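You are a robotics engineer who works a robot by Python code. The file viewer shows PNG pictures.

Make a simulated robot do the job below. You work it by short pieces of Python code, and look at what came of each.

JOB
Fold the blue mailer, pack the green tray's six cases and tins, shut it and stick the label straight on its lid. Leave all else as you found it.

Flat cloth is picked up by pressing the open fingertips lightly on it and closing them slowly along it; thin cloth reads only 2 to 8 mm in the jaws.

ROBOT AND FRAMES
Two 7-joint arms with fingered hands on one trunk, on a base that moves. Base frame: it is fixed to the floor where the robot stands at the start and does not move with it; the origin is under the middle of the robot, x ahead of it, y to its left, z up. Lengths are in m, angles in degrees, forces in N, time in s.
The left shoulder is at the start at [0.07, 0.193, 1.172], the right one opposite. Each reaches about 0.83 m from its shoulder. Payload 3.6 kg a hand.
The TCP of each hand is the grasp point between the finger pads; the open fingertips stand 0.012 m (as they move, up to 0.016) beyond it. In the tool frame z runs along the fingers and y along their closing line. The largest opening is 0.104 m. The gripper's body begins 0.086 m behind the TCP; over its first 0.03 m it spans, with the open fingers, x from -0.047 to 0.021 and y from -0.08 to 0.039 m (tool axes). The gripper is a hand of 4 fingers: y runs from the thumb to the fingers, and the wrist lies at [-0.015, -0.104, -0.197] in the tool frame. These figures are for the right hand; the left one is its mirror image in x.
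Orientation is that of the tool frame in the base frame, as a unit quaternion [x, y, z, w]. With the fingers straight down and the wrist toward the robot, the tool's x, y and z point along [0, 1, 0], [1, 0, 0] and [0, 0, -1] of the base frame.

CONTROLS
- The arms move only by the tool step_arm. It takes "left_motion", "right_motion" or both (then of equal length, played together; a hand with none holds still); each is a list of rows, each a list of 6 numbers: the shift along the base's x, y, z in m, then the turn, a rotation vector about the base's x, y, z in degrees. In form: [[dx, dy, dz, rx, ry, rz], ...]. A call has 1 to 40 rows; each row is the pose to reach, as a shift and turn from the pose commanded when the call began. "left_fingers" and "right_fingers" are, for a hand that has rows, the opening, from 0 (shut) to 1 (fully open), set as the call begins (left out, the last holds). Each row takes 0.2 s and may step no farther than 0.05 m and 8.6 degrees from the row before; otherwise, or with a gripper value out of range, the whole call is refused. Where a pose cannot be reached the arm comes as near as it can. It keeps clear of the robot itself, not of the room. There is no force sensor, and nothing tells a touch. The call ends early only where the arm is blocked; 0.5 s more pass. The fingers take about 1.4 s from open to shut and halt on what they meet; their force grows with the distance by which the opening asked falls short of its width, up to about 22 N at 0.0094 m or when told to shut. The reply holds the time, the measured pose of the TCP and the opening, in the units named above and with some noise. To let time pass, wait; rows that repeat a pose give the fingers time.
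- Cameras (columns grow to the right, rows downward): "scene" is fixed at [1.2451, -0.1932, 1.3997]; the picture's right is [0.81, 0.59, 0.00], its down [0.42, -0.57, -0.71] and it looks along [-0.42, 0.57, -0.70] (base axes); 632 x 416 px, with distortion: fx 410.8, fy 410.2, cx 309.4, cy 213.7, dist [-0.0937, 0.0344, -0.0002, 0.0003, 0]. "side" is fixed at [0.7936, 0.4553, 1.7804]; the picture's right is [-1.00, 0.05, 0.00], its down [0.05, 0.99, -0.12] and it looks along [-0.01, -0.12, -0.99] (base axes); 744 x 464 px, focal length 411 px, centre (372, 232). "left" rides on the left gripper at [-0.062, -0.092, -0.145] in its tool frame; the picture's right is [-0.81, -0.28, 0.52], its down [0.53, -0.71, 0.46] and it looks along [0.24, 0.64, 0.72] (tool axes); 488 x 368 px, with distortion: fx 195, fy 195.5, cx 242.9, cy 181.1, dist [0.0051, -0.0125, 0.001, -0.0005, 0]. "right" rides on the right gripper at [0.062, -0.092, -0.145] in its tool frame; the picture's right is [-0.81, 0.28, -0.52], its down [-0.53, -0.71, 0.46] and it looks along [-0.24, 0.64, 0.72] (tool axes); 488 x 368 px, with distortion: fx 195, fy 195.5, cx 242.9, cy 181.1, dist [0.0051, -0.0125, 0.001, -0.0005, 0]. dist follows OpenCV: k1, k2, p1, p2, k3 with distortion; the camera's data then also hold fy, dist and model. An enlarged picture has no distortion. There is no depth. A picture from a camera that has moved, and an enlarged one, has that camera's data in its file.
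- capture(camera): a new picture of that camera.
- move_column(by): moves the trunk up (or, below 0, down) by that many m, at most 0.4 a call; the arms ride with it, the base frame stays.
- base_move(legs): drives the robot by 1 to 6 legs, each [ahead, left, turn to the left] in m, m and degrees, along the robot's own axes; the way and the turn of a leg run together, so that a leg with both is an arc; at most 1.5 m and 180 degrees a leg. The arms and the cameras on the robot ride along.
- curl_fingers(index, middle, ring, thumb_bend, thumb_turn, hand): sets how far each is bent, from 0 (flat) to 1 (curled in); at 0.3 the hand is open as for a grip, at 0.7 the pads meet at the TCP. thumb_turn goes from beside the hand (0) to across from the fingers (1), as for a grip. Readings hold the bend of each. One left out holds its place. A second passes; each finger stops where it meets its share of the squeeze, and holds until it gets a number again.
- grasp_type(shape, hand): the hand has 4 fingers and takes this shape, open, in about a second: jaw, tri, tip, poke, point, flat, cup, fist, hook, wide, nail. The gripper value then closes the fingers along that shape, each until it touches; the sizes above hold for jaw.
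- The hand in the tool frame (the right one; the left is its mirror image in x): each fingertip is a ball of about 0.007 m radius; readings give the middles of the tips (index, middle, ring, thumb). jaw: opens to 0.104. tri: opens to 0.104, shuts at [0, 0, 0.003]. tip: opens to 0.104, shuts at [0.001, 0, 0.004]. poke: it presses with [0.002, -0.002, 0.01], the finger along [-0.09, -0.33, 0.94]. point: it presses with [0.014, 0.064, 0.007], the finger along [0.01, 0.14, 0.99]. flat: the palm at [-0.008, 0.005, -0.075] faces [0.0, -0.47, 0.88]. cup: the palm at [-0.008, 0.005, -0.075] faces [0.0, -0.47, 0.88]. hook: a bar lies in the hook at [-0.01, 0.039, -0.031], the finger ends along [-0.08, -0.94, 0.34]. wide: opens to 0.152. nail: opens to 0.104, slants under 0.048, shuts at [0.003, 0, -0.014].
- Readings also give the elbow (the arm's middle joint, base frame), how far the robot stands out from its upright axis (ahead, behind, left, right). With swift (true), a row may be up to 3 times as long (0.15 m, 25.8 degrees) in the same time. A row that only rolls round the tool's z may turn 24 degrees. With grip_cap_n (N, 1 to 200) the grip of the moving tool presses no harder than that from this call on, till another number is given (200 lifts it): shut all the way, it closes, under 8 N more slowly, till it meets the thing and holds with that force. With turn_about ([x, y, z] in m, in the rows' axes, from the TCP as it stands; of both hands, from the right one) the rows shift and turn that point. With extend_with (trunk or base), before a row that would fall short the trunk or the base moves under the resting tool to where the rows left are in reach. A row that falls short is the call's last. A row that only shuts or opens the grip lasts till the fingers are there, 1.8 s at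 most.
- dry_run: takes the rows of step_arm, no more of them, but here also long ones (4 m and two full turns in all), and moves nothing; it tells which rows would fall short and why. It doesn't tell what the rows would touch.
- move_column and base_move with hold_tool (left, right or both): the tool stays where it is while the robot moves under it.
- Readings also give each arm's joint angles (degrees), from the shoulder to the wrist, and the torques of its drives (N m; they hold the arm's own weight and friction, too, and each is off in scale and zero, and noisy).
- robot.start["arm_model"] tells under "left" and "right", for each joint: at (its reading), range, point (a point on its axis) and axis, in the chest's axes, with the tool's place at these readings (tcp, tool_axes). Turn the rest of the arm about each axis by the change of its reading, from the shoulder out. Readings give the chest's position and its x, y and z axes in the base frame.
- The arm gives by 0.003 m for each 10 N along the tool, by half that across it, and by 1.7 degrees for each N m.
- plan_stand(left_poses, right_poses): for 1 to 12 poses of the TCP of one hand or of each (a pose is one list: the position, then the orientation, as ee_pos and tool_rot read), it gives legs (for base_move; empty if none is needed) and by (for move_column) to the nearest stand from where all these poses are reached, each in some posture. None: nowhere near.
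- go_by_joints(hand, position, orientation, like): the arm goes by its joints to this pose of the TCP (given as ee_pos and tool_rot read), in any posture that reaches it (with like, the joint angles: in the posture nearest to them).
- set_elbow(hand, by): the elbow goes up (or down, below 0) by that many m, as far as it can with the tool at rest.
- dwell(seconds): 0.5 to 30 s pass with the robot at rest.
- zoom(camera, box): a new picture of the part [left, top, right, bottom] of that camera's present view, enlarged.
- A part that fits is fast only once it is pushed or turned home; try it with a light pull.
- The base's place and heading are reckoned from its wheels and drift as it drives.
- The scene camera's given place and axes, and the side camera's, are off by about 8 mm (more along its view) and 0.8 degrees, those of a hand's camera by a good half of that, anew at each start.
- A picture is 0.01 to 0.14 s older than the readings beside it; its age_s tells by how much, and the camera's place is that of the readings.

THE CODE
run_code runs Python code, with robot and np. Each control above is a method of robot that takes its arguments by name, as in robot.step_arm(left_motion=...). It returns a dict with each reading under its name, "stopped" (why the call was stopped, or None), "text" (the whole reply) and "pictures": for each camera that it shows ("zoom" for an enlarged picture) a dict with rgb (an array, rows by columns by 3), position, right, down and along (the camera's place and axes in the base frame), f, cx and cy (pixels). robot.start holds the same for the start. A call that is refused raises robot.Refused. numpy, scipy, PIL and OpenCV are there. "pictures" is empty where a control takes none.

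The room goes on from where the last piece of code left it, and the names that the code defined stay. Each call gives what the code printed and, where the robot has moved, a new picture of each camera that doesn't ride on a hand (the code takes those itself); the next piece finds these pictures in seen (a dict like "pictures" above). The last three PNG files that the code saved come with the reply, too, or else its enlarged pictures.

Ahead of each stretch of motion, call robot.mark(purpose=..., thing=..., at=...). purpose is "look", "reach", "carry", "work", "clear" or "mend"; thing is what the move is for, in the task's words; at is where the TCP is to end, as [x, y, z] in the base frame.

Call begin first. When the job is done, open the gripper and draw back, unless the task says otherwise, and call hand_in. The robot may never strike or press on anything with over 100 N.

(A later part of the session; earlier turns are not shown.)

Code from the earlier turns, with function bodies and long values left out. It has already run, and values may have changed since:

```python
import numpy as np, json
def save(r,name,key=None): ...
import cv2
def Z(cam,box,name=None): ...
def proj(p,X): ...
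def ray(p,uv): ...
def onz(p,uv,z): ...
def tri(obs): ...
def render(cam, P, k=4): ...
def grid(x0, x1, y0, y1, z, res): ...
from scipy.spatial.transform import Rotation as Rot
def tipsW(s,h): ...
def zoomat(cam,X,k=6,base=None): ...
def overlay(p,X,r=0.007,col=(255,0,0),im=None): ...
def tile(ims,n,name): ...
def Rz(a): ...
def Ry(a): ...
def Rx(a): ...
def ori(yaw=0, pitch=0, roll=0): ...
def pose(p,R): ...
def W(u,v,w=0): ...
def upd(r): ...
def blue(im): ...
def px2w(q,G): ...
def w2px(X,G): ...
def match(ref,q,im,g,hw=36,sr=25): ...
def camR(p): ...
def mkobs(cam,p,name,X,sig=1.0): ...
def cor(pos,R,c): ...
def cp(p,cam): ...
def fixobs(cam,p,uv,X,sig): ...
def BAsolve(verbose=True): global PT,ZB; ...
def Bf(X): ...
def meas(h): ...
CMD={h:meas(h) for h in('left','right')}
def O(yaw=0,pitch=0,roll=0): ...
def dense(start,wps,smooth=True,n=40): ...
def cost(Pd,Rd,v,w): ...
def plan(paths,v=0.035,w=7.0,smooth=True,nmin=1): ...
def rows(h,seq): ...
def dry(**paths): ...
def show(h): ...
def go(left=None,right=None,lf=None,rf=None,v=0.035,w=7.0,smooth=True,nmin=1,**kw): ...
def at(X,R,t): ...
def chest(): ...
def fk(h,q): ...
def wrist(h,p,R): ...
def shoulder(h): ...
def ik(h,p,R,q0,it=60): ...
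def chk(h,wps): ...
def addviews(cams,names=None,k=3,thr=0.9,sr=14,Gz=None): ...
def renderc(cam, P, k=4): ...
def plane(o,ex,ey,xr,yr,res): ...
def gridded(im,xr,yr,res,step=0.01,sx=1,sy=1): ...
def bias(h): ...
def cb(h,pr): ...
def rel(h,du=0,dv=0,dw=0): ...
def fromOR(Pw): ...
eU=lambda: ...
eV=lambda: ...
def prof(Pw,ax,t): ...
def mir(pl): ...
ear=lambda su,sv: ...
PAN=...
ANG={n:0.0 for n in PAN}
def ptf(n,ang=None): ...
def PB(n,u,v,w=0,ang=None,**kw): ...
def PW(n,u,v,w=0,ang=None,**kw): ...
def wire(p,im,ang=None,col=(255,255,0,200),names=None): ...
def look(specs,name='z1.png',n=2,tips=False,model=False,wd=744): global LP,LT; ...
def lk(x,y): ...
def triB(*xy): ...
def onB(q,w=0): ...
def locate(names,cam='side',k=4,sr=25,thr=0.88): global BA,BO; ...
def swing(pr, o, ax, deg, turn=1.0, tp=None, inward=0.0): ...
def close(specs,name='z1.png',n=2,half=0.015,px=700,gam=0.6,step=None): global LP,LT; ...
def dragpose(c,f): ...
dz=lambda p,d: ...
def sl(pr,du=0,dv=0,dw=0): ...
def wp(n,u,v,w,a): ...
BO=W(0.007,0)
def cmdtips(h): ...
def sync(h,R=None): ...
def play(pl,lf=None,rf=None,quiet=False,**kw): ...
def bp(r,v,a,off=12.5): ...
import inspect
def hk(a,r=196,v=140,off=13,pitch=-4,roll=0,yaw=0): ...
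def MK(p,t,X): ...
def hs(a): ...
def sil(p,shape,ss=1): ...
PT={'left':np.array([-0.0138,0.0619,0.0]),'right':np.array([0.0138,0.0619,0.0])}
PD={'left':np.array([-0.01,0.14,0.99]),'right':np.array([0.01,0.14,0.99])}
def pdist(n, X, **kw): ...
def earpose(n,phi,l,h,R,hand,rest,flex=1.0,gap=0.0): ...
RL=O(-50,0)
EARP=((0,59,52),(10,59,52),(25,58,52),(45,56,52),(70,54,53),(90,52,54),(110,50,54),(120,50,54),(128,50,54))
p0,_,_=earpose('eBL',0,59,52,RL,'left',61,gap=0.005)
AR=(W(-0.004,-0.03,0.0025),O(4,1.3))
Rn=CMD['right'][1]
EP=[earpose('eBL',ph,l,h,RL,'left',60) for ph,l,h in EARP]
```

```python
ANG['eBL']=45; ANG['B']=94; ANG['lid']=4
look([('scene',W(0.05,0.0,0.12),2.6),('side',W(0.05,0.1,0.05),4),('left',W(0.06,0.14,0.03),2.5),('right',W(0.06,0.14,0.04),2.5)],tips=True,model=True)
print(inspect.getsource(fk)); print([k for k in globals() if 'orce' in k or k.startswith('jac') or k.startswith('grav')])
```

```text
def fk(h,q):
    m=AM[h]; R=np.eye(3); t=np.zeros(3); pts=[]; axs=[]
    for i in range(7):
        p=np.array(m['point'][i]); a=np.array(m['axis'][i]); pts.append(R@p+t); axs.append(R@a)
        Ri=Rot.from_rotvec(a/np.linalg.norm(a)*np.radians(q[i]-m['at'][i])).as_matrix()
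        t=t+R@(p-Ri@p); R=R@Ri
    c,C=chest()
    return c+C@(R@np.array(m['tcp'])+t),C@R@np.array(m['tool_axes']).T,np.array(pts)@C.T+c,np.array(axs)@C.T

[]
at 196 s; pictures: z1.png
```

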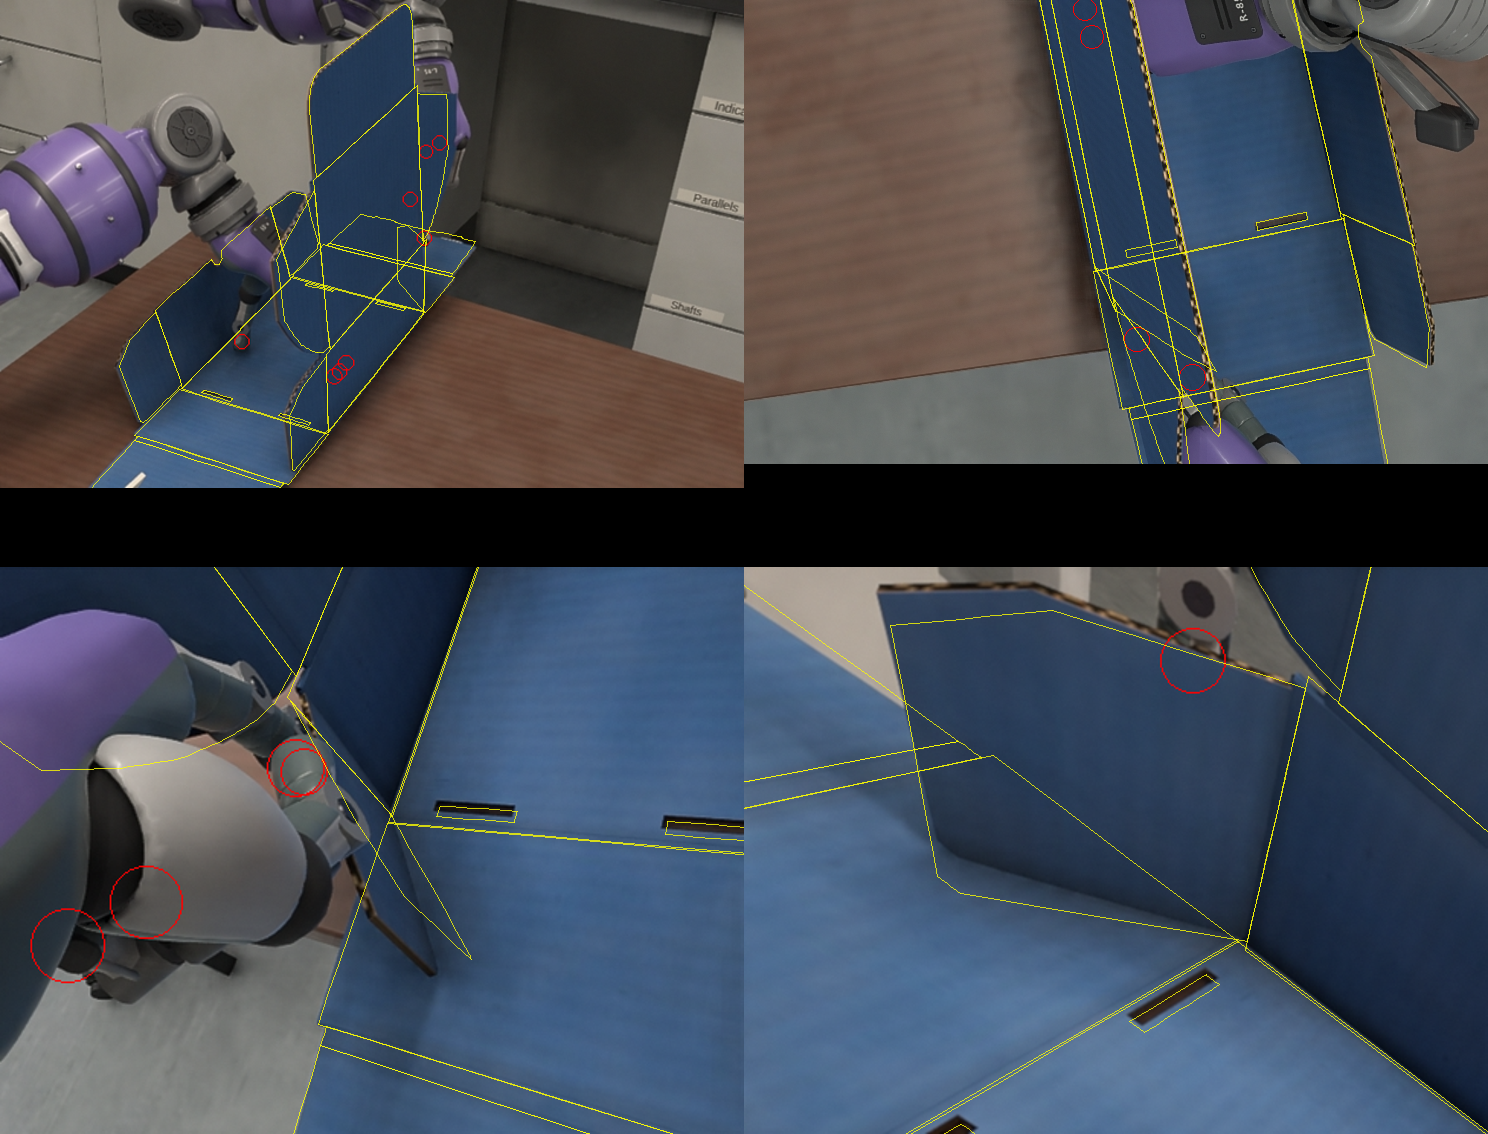

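```python
def lean(R,deg): return Rot.from_rotvec(np.radians(deg)*eU()).as_matrix()@R   # >0: fingers point to the left
print(Bf(BO+lean(O(0,0),-30)[:,2]))
def earpose(n,phi,l,h,R,hand,rest,flex=35.0,gap=0.0):
    wall=n[1]; su=1 if wall=='B' else -1; sv=1 if n[2]=='L' else -1
    a=rest+flex*np.cos(np.radians(phi))*(h/l)*min(1,max(phi,0)/8)
    kw={wall:a,n:phi}; d=R@PD[hand]
    for off in np.arange(7,45,0.25):
        X=PW(n,su*(76.2+h),sv*(114.8+l),-2.5-off,**kw); rod=X-np.outer(np.arange(0,0.05,0.002),d)
        ds,Q=pdist(n,rod,**kw)
        if ds.min()>=0.0075+0.00125+gap and (Q[ds.argmin(),2]<0): break
    return at(X,R,PT[hand]),a,Q[ds.argmin()]
RL2=lean(O(-50,0),-26)
EP=[]
for phi,l,h in ((30,60,24),(45,60,24),(60,59,24),(75,58,24),(90,58,24),(105,58,26),(118,57,28),(128,56,30)):
    ps,a,q=earpose('eBL',phi,l,h,RL2,'left',60); EP.append(ps); print(phi,'wall %.0f'%a,(Bf(ps[0]+ps[1]@PT['left'])*1000).round(1),'contact',q.round())
chk('left',[EP[0],EP[-1]])
MK('mend',"blue mailer: back-left ear, push it lower down",EP[4])
A=at(W(0.064,0.150,0.058),lean(O(-50,0),-12),PT['left'])
go(left=[A]+EP[:3],v=0.016)
ANG['eBL']=60; ANG['B']=67; ANG['lid']=-2
look([('scene',W(0.05,0.0,0.12),2.6),('side',W(0.05,0.1,0.05),4),('left',W(0.06,0.14,0.03),2),('right',W(0.06,0.14,0.04),2.5)],tips=True,model=True)
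```

```text
[-0.    -0.5   -0.866]
30 wall 72 [ 62.8 171.5  28.5] contact [116. 187. -10.]
45 wall 70 [ 50.7 163.7  33.8] contact [100. 175. -10.]
60 wall 67 [ 42.7 152.2  39.1] contact [100. 174. -10.]
75 wall 64 [ 38.7 138.6  44.2] contact [100. 173. -10.]
90 wall 60 [ 38.  123.7  48.7] contact [100. 173. -10.]
105 wall 56 [ 42.4 108.4  53.1] contact [102. 173. -10.]
118 wall 52 [50.6 95.9 54.6] contact [104. 172. -10.]
128 wall 48 [59.  87.3 54.3] contact [106. 171. -10.]
left [ 34. 222.   4.] d 0.557 q [ 39.  40.  13.  56.  95. -84. -77.] e 0.0000 elbow [-270.  254.  206.] wrist [-22. 389. 142.]
left [ 30. 138.  30.] d 0.494 q [ 30.  36.  13.  81.  92. -77. -60.] e 0.0000 elbow [-307.  238.  181.] wrist [-26. 305. 167.]
left tcp [ 14.7 202.6  17. ] err [ 1.3 -0.2  2.6] 0.3 deg open 0.0962 tips [[44.1, 154.3, 39.2], [17.4, 237.9, 63.2], [26.8, 251.7, 63.2], [21.1, 182.0, 57.2]] 
   q [30.8, 39.2, 17.0, 69.3, 95.4, -82.7, -70.4] tau [6.08, 9.9, 3.62, 5.57, 1.05, -0.38, -0.02] elbow [-304.  251.  192.]
at 198 s; pictures: scene, side, z1.png
```

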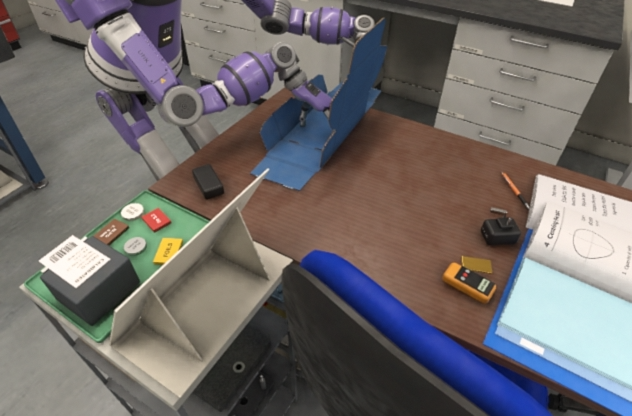

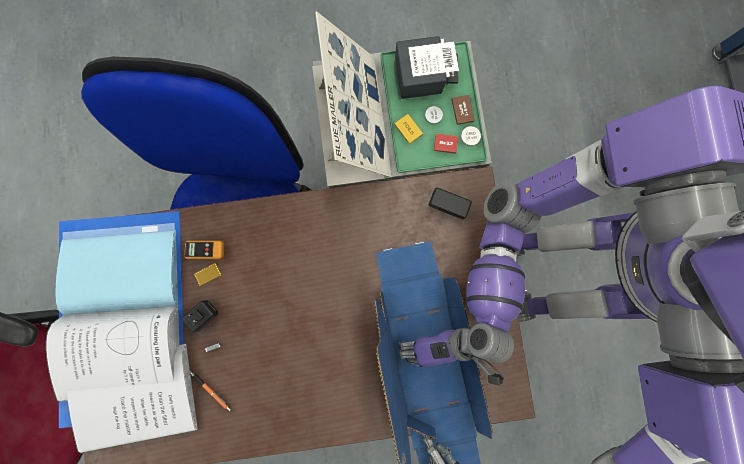

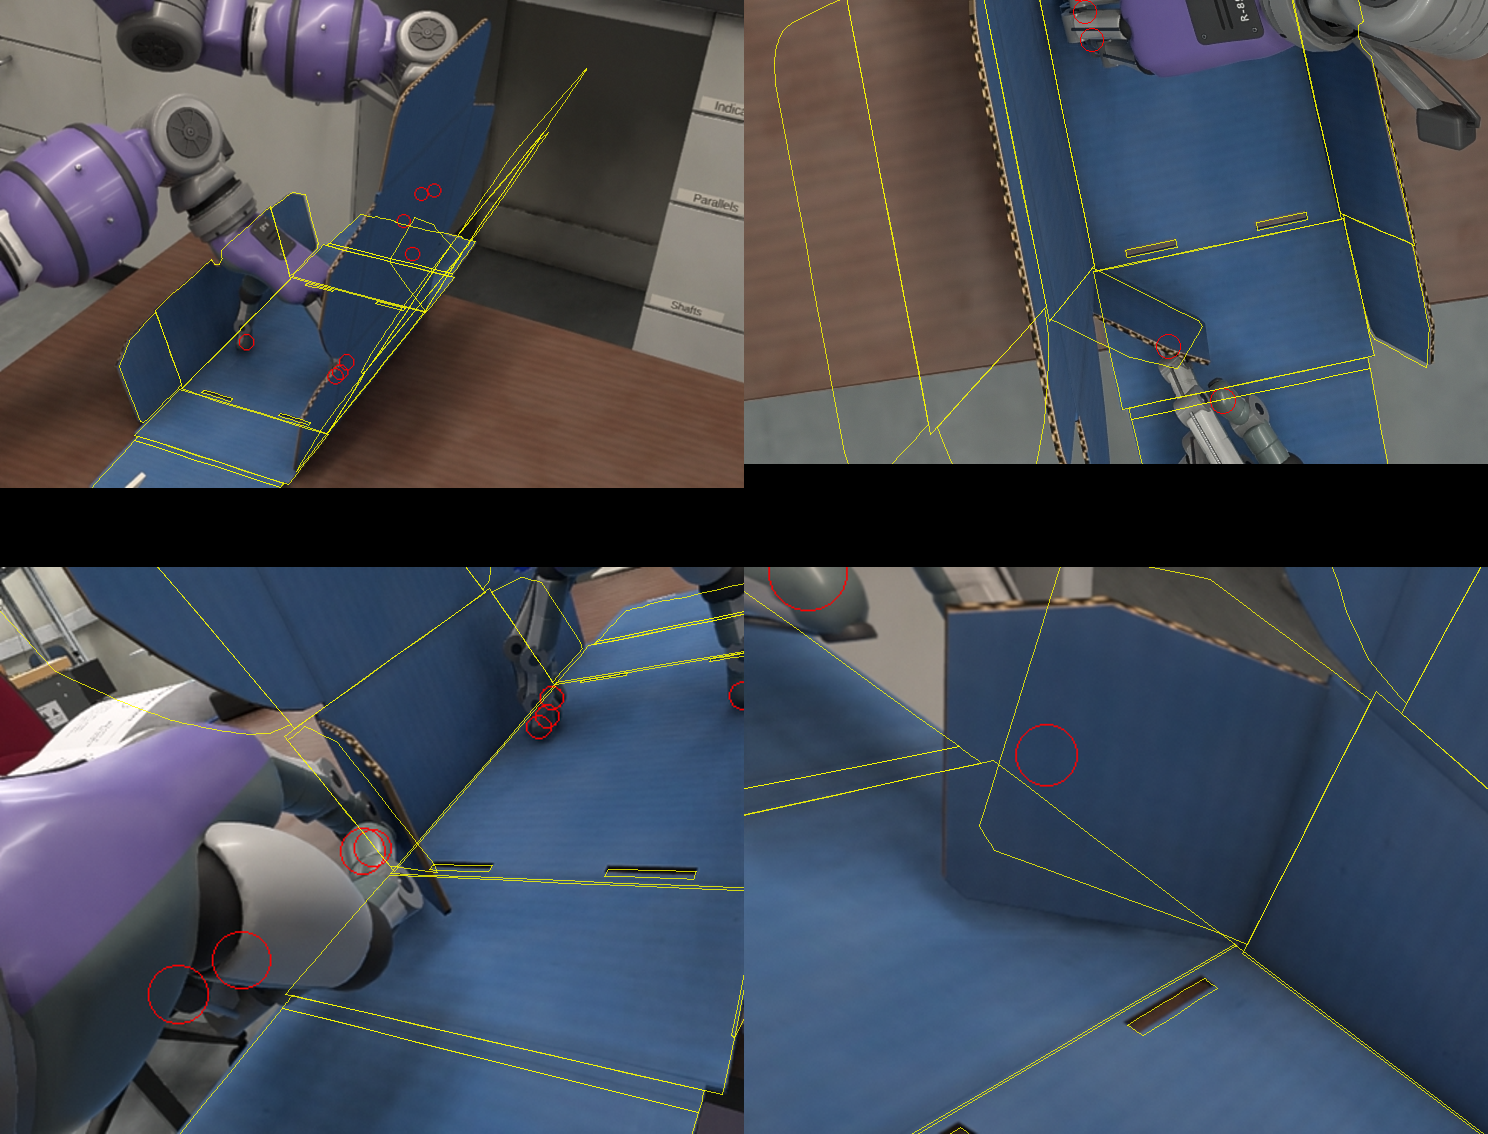

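```python
MK('work',"blue mailer: fold the back-left ear in",EP[-1])
go(left=EP[3:7],v=0.018)
ANG['eBL']=120; ANG['B']=62; ANG['lid']=-2
look([('scene',W(0.05,0.0,0.12),2.6),('side',W(0.05,0.1,0.05),4),('left',W(0.06,0.1,0.03),2),('right',W(0.06,0.1,0.04),2.5)],tips=True,model=True)
```

```text
left tcp [ 20.6 143.8  30.6] err [-0.7 -2.7  0.7] 0.3 deg open 0.0962 tips [[50.0, 91.5, 55.8], [23.3, 179.2, 76.7], [32.7, 193.0, 76.7], [26.9, 123.3, 70.9]] 
   q [28.2, 35.7, 14.9, 82.2, 92.0, -77.9, -60.6] tau [6.63, 8.63, 4.02, 5.75, 1.07, 0.11, 0.01] elbow [-315.  238.  179.]
at 200 s; pictures: scene, side, z1.png
```

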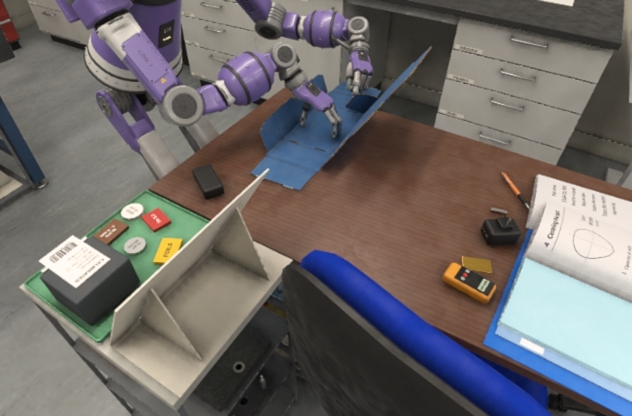

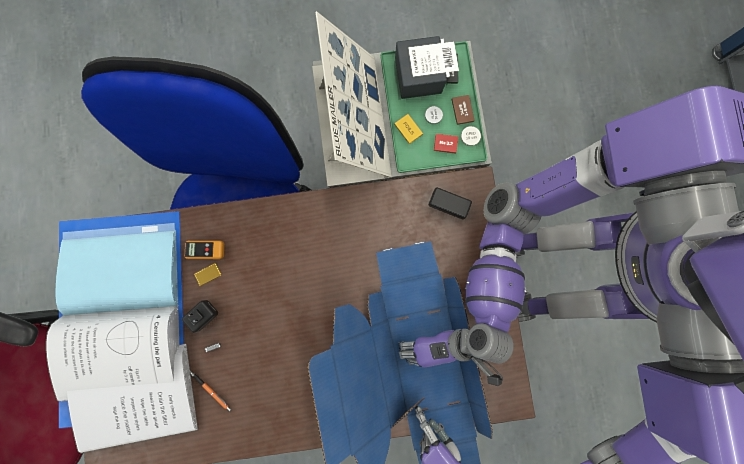

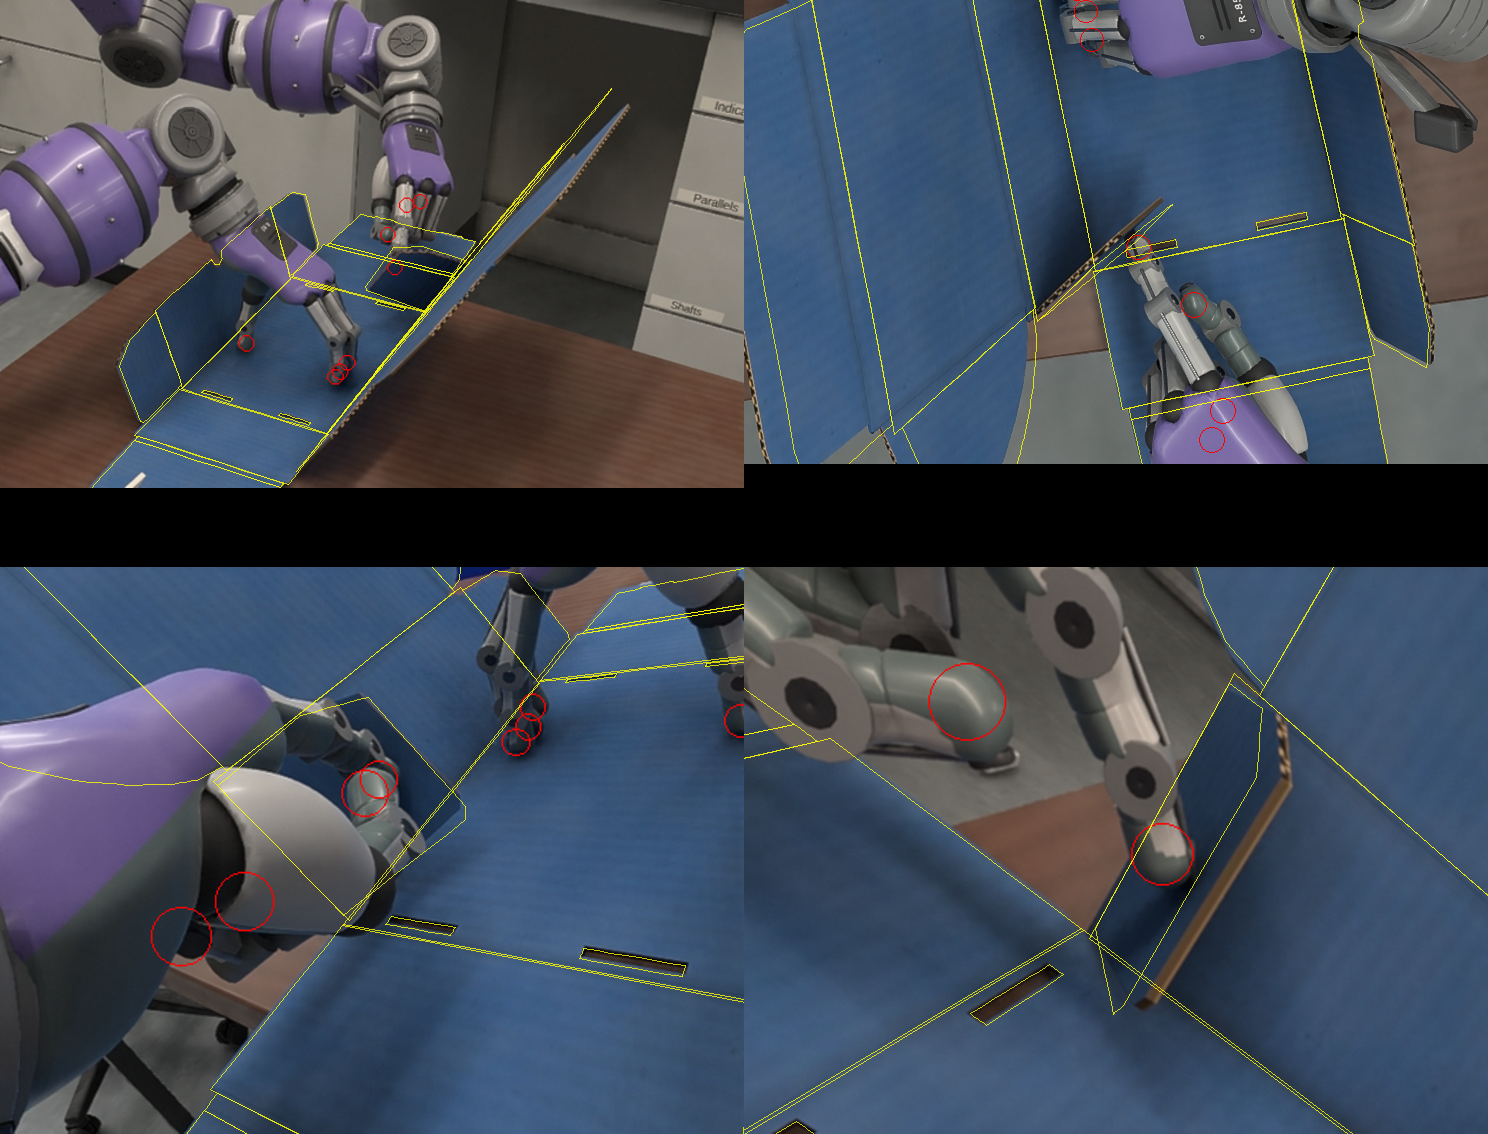

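```python
def tilt(R,deg): return Rot.from_rotvec(-np.radians(deg)*eV()).as_matrix()@R   # >0: fingers point forward
print(Bf(BO+tilt(O(0,0),10)[:,2]))
RF=tilt(lean(O(-50,0),-24),10)
EF=[]
for phi,l,h in ((0,61,19),(12,61,19),(28,61,19),(45,60,20),(60,59,21),(75,58,22),(90,58,24),(105,58,26),(118,57,28),(127,56,30)):
    ps,a,q=earpose('eFL',phi,l,h,RF,'left',72,flex=30); EF.append(ps); print(phi,'wall %.0f'%a,(Bf(ps[0]+ps[1]@PT['left'])*1000).round(1),'contact',q.round())
p0=earpose('eFL',0,61,19,RF,'left',72,gap=0.005)[0]
chk('left',[p0,EF[-1]])
MK('reach',"blue mailer: front-left ear",p0)
P=lambda u,v,w,R,h='left': at(W(u/1000,v/1000,w/1000),R,PT[h])
go(left=[P(42,125,52,RL2),P(35,160,48,RL2),P(-10,196,46,tilt(RL2,4)),P(-75,212,36,RF),P(-100,203,24,RF),p0],v=0.035)
ANG['eBL']=69; ANG['B']=60
look([('scene',W(0.0,0.1,0.06),3.5),('side',W(0.0,0.12,0.05),4),('left',W(-0.06,0.15,0.03),1.6),('right',W(0.0,0.12,0.04),1.5)],tips=True,model=True)
```

```text
[ 0.1736  0.     -0.9848]
0 wall 72 [-91.5 175.8  13.9] contact [-116.  188.  -10.]
12 wall 81 [-75.4 176.4  18.2] contact [-95. 176. -10.]
28 wall 80 [-59.2 173.   21.1] contact [-95. 176. -10.]
45 wall 79 [-44.7 163.7  25.4] contact [-96. 175. -10.]
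60 wall 77 [-35.4 152.2  29.6] contact [-97. 174. -10.]
75 wall 75 [-30.1 138.6  34.1] contact [-98. 173. -10.]
90 wall 72 [-28.5 124.   39.6] contact [-100.  173.  -10.]
105 wall 69 [-31.4 108.6  44.5] contact [-102.  173.  -10.]
118 wall 65 [-38.5  96.1  47.3] contact [-104.  172.  -10.]
127 wall 62 [-45.8  88.2  48.7] contact [-106.  171.  -10.]
left [-121.  227.  -15.] d 0.486 q [  2.  31.  36.  84. 103. -82. -89.] e 0.0000 elbow [-437.  237.  187.] wrist [-201.  389.  117.]
left [-71. 140.  21.] d 0.428 q [  5.  29.  28. 101.  96. -73. -72.] e 0.0001 elbow [-428.  221.  173.] wrist [-150.  301.  153.]
left tcp [-123.4  226.3  -14.3] err [-2.3 -0.9  0.9] 0.2 deg open 0.0962 tips [[-98.7, 173.6, 14.0], [-128.5, 260.0, 32.9], [-119.2, 273.7, 35.0], [-124.0, 204.3, 25.7]] 
   q [2.7, 30.0, 37.0, 83.9, 101.3, -84.0, -88.5] tau [1.07, 9.57, 3.85, 5.12, 1.0, -0.19, 0.11] elbow [-438.  231.  184.]
at 202 s; pictures: scene, side, z1.png
```

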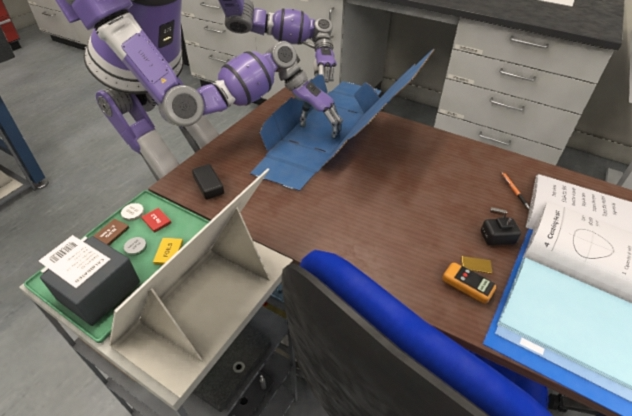

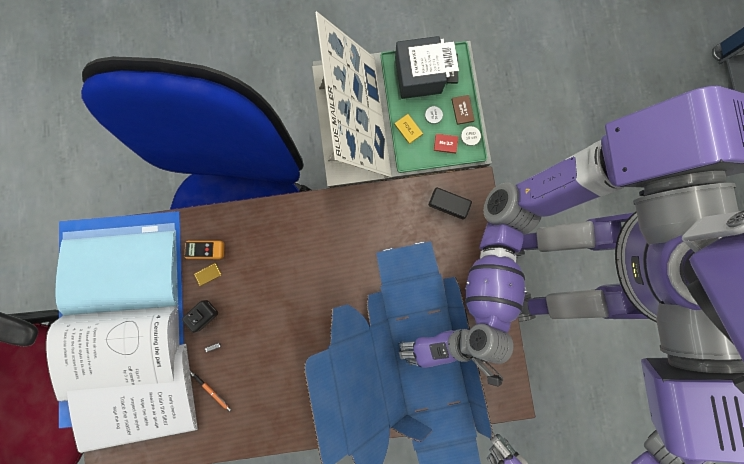

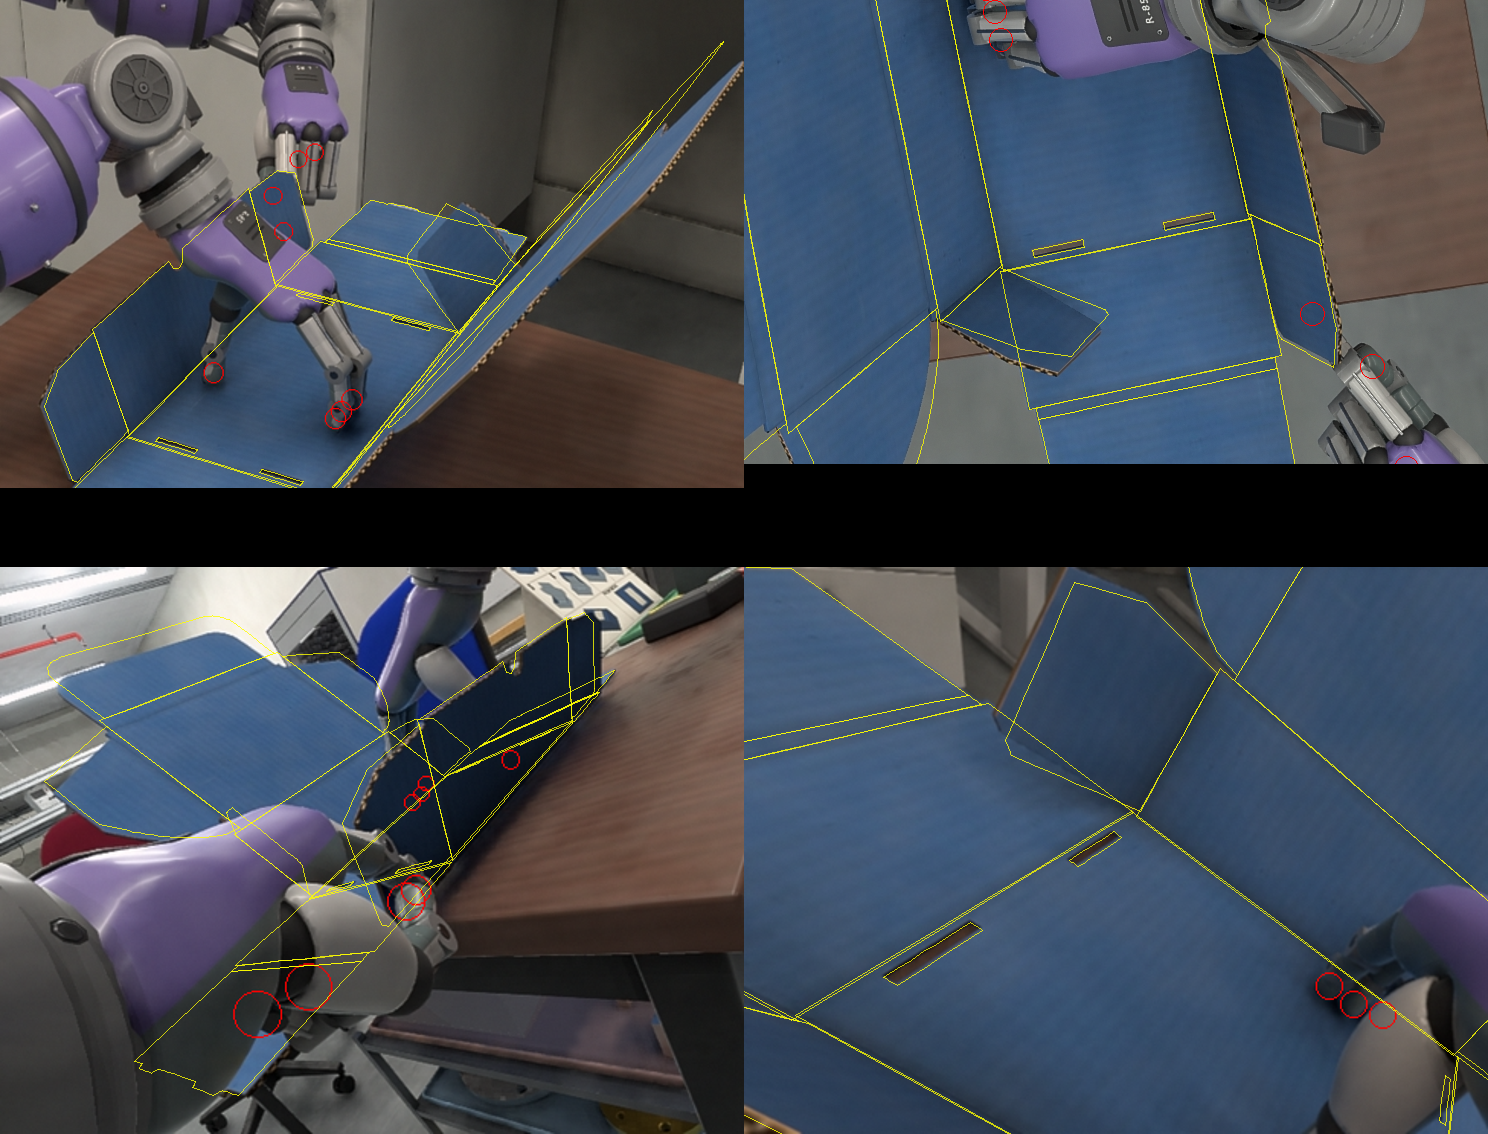

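```python
ANG['eBL']=61; ANG['B']=58; ANG['lid']=-3
MK('work',"blue mailer: fold the front-left ear in",EF[-1])
go(left=[sl(e,0,0,dz) for e,dz in zip(EF[:7],(0.004,0.004,0.003,0.002,0.001,0,0))],v=0.018)
ANG['eFL']=88; ANG['F']=80
look([('scene',W(-0.03,0.1,0.06),4.5),('side',W(-0.03,0.12,0.05),4)],tips=True,model=True)
```

```text
left tcp [-52.6 176.7  13.9] err [0.6 1.3 1.9] 0.3 deg open 0.0002 tips [[-27.9, 123.9, 42.2], [-57.7, 210.3, 61.1], [-48.4, 224.1, 63.2], [-53.2, 154.6, 53.9]] 
   q [10.9, 30.6, 29.0, 90.5, 96.1, -78.1, -76.0] tau [2.89, 8.21, 3.94, 5.59, 1.19, -0.06, 0.04] elbow [-397.  230.  174.]
at 204 s; pictures: scene, side, z1.png
```

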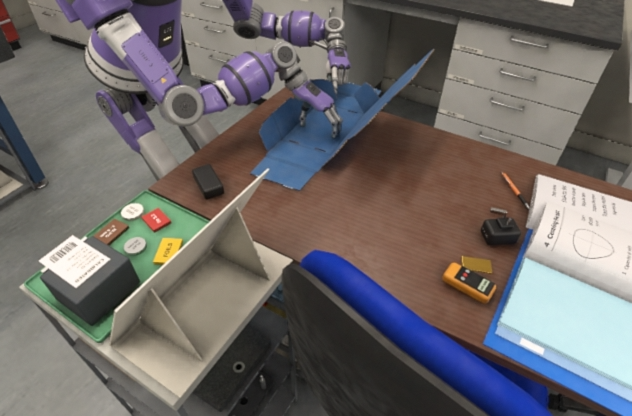

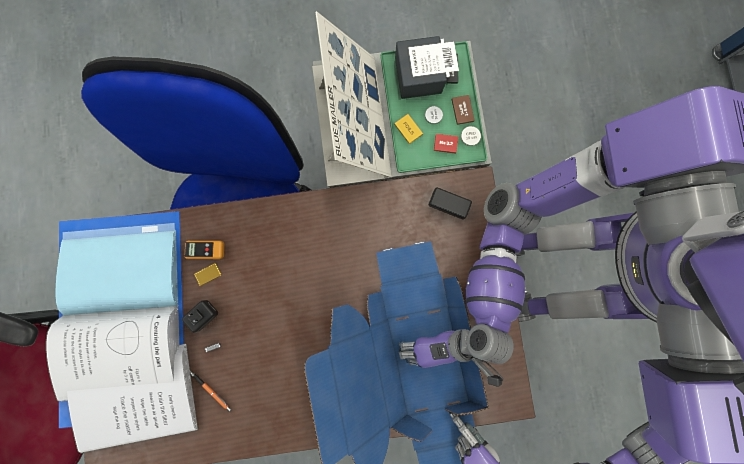

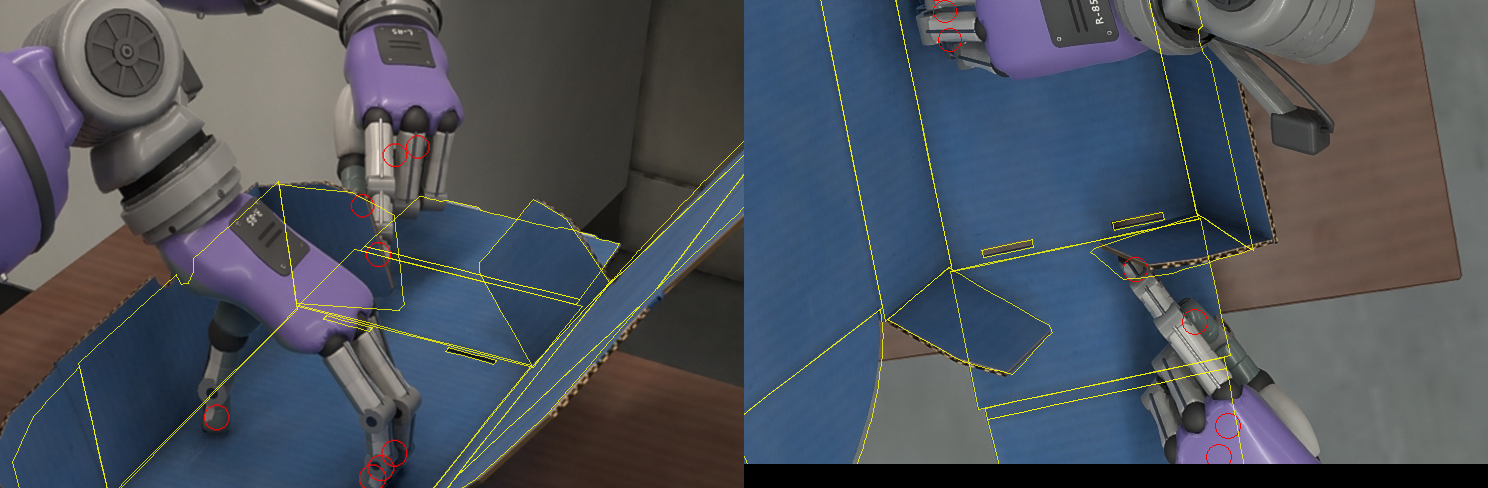

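```python
go(left=EF[7:],v=0.018)
r=upd(robot.dwell(seconds=4))
ANG['eFL']=127; ANG['F']=62
look([('scene',W(-0.03,0.1,0.06),4.5),('side',W(-0.03,0.12,0.05),4)],tips=True,model=True)
```

```text
left tcp [-69.6 139.9  21.9] err [1.  0.3 0.8] 0.3 deg open 0.0002 tips [[-44.8, 87.2, 50.2], [-74.7, 173.6, 69.1], [-65.4, 187.3, 71.2], [-70.1, 117.9, 61.9]] 
   q [6.2, 27.1, 28.7, 100.8, 93.7, -75.1, -71.1] tau [2.49, 7.32, 3.49, 5.63, 1.05, -0.13, 0.01] elbow [-424.  214.  165.]
at 209 s; pictures: scene, side, z1.png
```

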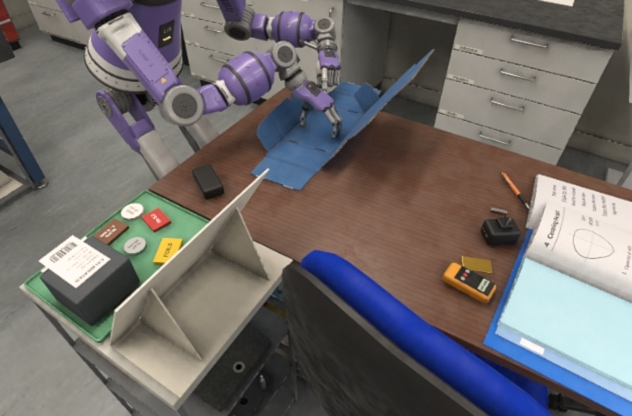

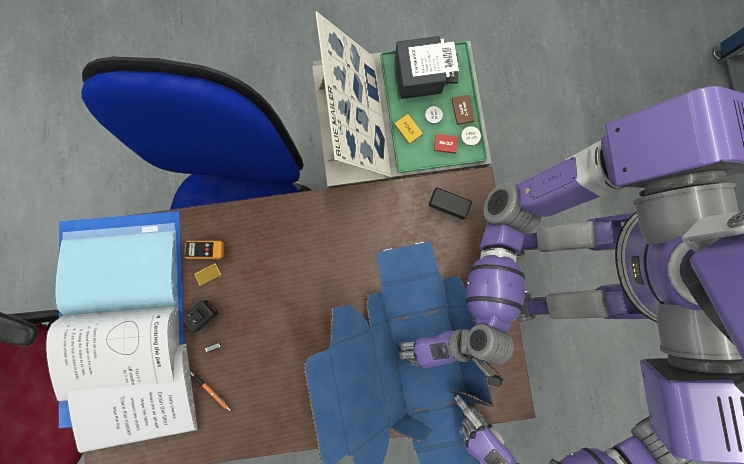

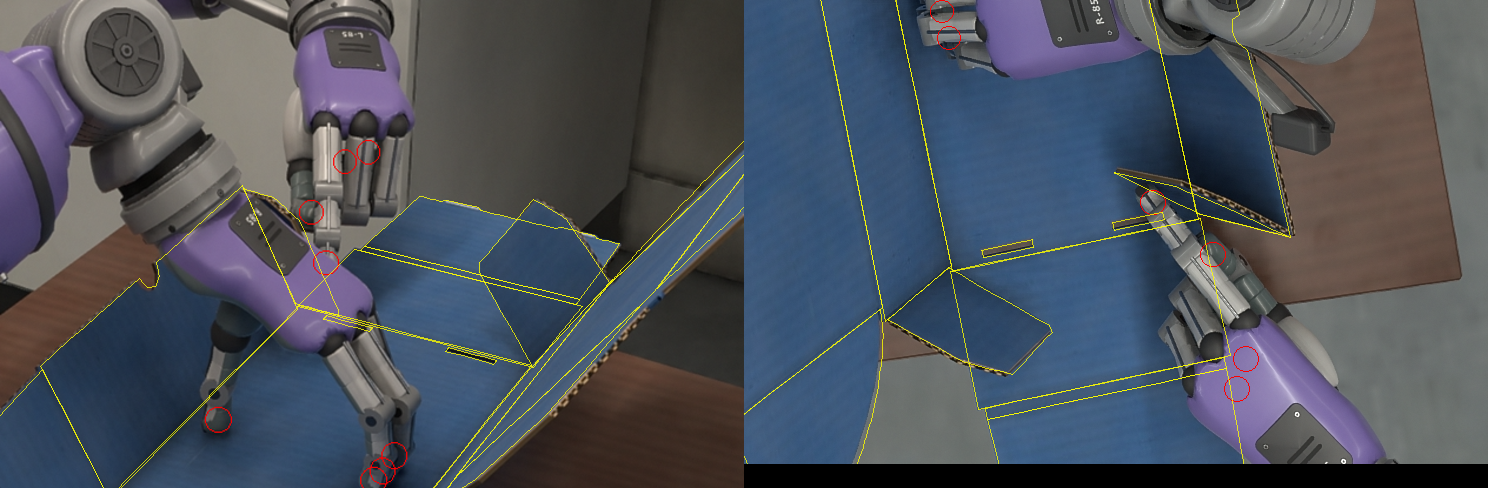

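```python
e135=earpose('eFL',135,55,31,RF,'left',72,flex=30)[0]
RW=lean(O(-5,0),-45)
def wingpose(s,th,r,u,R,hand,gap=0.0,rodlen=0.05):
    sv=1 if s=='L' else -1; kw={'o'+s:th,'s'+s:0,'i'+s:0}; d=R@PD[hand]
    for off in np.arange(7,45,0.25):
        X=PW('o'+s,u,sv*(118+r),-2.5-off,**kw); rod=X-np.outer(np.arange(0,rodlen,0.002),d)
        ds=np.min([pdist(n+s,rod,**kw)[0] for n in 'osi'],0)
        if ds.min()>=0.0075+0.00125+gap: break
    return at(X,R,PT[hand])
WL=[wingpose('L',th,r,-15,RW,'left') for th,r in ((0,156),(15,152),(30,148),(45,142),(60,128),(75,108),(88,88),(96,77),(102,74))]
for w_ in WL: print((Bf(w_[0]+w_[1]@PT['left'])*1000).round(1))
w0=wingpose('L',0,156,-15,RW,'left',gap=0.005)
chk('left',[P(-20,308,10,RW),P(-18,300,-25,RW),w0,WL[3],WL[-1]])
```

```text
[-15.  274.  -23.2]
[-15.  269.5  20.7]
[-15.  253.   61.1]
[-15.  224.9  92.8]
[-15.  189.9 105.2]
[-15.  154.8 100.9]
[-15.  130.   86.5]
[-15.  119.1  76.4]
[-15.  111.6  73.2]
left [-80. 322.  -4.] d 0.556 q [ 14.  42.  35.  57. 102. -81. -45.] e 0.0000 elbow [-370.  276.  208.] wrist [-183.  478.  119.]
left [-78. 314. -39.] d 0.571 q [ 19.  41.  32.  49. 101. -80. -51.] e 0.0001 elbow [-352.  268.  201.] wrist [-181.  470.   84.]
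left [-75. 288. -44.] d 0.556 q [ 16.  37.  32.  57. 100. -77. -48.] e 0.0000 elbow [-368.  255.  190.] wrist [-178.  444.   79.]
left [-75. 238.  79.] d 0.450 q [ -0.  37.  41.  95. 100. -73. -20.] e 0.0000 elbow [-435.  262.  207.] wrist [-178.  395.  202.]
left [-75. 125.  60.] d 0.383 q [ -3.  28.  30. 112.  88. -62.  -9.] e 0.0001 elbow [-461.  222.  184.] wrist [-178.  281.  182.]
at 209 s; pictures: none, as the robot has not moved
```

```python
TB={'left':np.array([-0.0184,0.0318,-0.0271]),'right':np.array([0.0184,0.0318,-0.0271])}
spec=((0,160,-16,-42,-30),(15,157,-26,-44,-28),(30,152,-35,-45,-25),(45,143,-40,-45,-20),(60,128,-40,-45,-15),(75,108,-40,-43,-10),(88,88,-40,-40,-8),(96,77,-40,-40,-8),(102,74,-40,-40,-8))
WL=[]
for th,r,yw,ln,u in spec:
    ps=wingpose('L',th,r,u,lean(O(yw,0),ln),'left'); WL.append(ps); kw={'oL':th}
    print(th,(Bf(ps[0]+ps[1]@PT['left'])*1000).round(1),'thumb dist',(min(pdist(n+'L',ps[0]+ps[1]@TB['left'],**kw)[0][0] for n in 'osi')*1000).round(1))
R0=WL[0][1]; w0=wingpose('L',0,160,-30,R0,'left',gap=0.004)
chk('left',[P(-32,306,5,R0),P(-31,298,-20,R0),w0]+WL[1:4]+[WL[-1]])
```

```text
0 [-30.  278.  -23.2] thumb dist 15.0
15 [-28.  273.9  23.7] thumb dist 19.2
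30 [-25.  255.6  64.6] thumb dist 21.7
45 [-20.  225.4  93.7] thumb dist 24.6
60 [-15.  189.9 105.2] thumb dist 31.3
75 [-10.  154.8 100.9] thumb dist 35.7
88 [ -8.  130.2  86.5] thumb dist 38.2
96 [ -8.  118.8  76.4] thumb dist 39.2
102 [ -8.  111.3  73.1] thumb dist 39.8
left [-88. 329. -15.] d 0.576 q [ 20.  44.  33.  46. 104. -87. -62.] e 0.0000 elbow [-346.  280.  214.] wrist [-184.  492.  102.]
left [-87. 321. -40.] d 0.585 q [ 24.  43.  30.  39. 103. -86. -67.] e 0.0001 elbow [-332.  274.  209.] wrist [-183.  484.   77.]
left [-86. 301. -49.] d 0.576 q [ 21.  40.  31.  46. 103. -84. -65.] e 0.0000 elbow [-346.  264.  198.] wrist [-182.  464.   69.]
left [-78. 302.  -4.] d 0.577 q [ 23.  43.  31.  45. 106. -92. -69.] e 0.0001 elbow [-333.  275.  209.] wrist [-164.  482.   97.]
left [-68. 289.  31.] d 0.569 q [ 24.  43.  31.  49. 108. -97. -70.] e 0.0000 elbow [-330.  276.  211.] wrist [-144.  479.  120.]
left [-59. 261.  58.] d 0.547 q [ 22.  41.  33.  61. 110. -96. -65.] e 0.0001 elbow [-341.  269.  203.] wrist [-129.  456.  142.]
left [-47. 150.  41.] d 0.472 q [ 15.  30.  28.  88. 101. -81. -55.] e 0.0000 elbow [-382.  223.  167.] wrist [-117.  337.  141.]
at 209 s; pictures: none, as the robot has not moved
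```

```python
go(left=[e135],v=0.015,quiet=True)
MK('reach',"blue mailer: left side wall",w0)
go(left=[P(-40,120,48,RF),P(-38,165,48,RF),P(-35,235,48,lean(O(-35,0),-33)),P(-32,296,26,R0),P(-32,306,0,R0),P(-31,298,-22,R0),w0],v=0.035)
ANG['eFL']=66; ANG['F']=71
look([('scene',W(-0.02,0.18,0.03),3.5),('side',W(-0.03,0.12,0.05),4),('left',W(-0.03,0.25,0.0),1.6),('right',W(0.0,0.15,0.04),1.5)],tips=True,model=True)
```

```text
left tcp [-70.8 245.1  12.9] err [ 14.9 -55.4  61.9] 34.0 deg open 0.0961 tips [[-38.3, 207.7, 54.2], [-59.9, 296.7, 37.4], [-50.5, 308.3, 29.9], [-58.0, 243.8, 56.7]] 
   q [53.0, 44.5, 11.4, 9.8, 99.9, -113.2, -93.4] tau [6.72, 11.81, 0.85, 4.04, 0.6, -0.62, 0.07] elbow [-222.  265.  243.]
at 212 s; pictures: scene, side, z1.png
```

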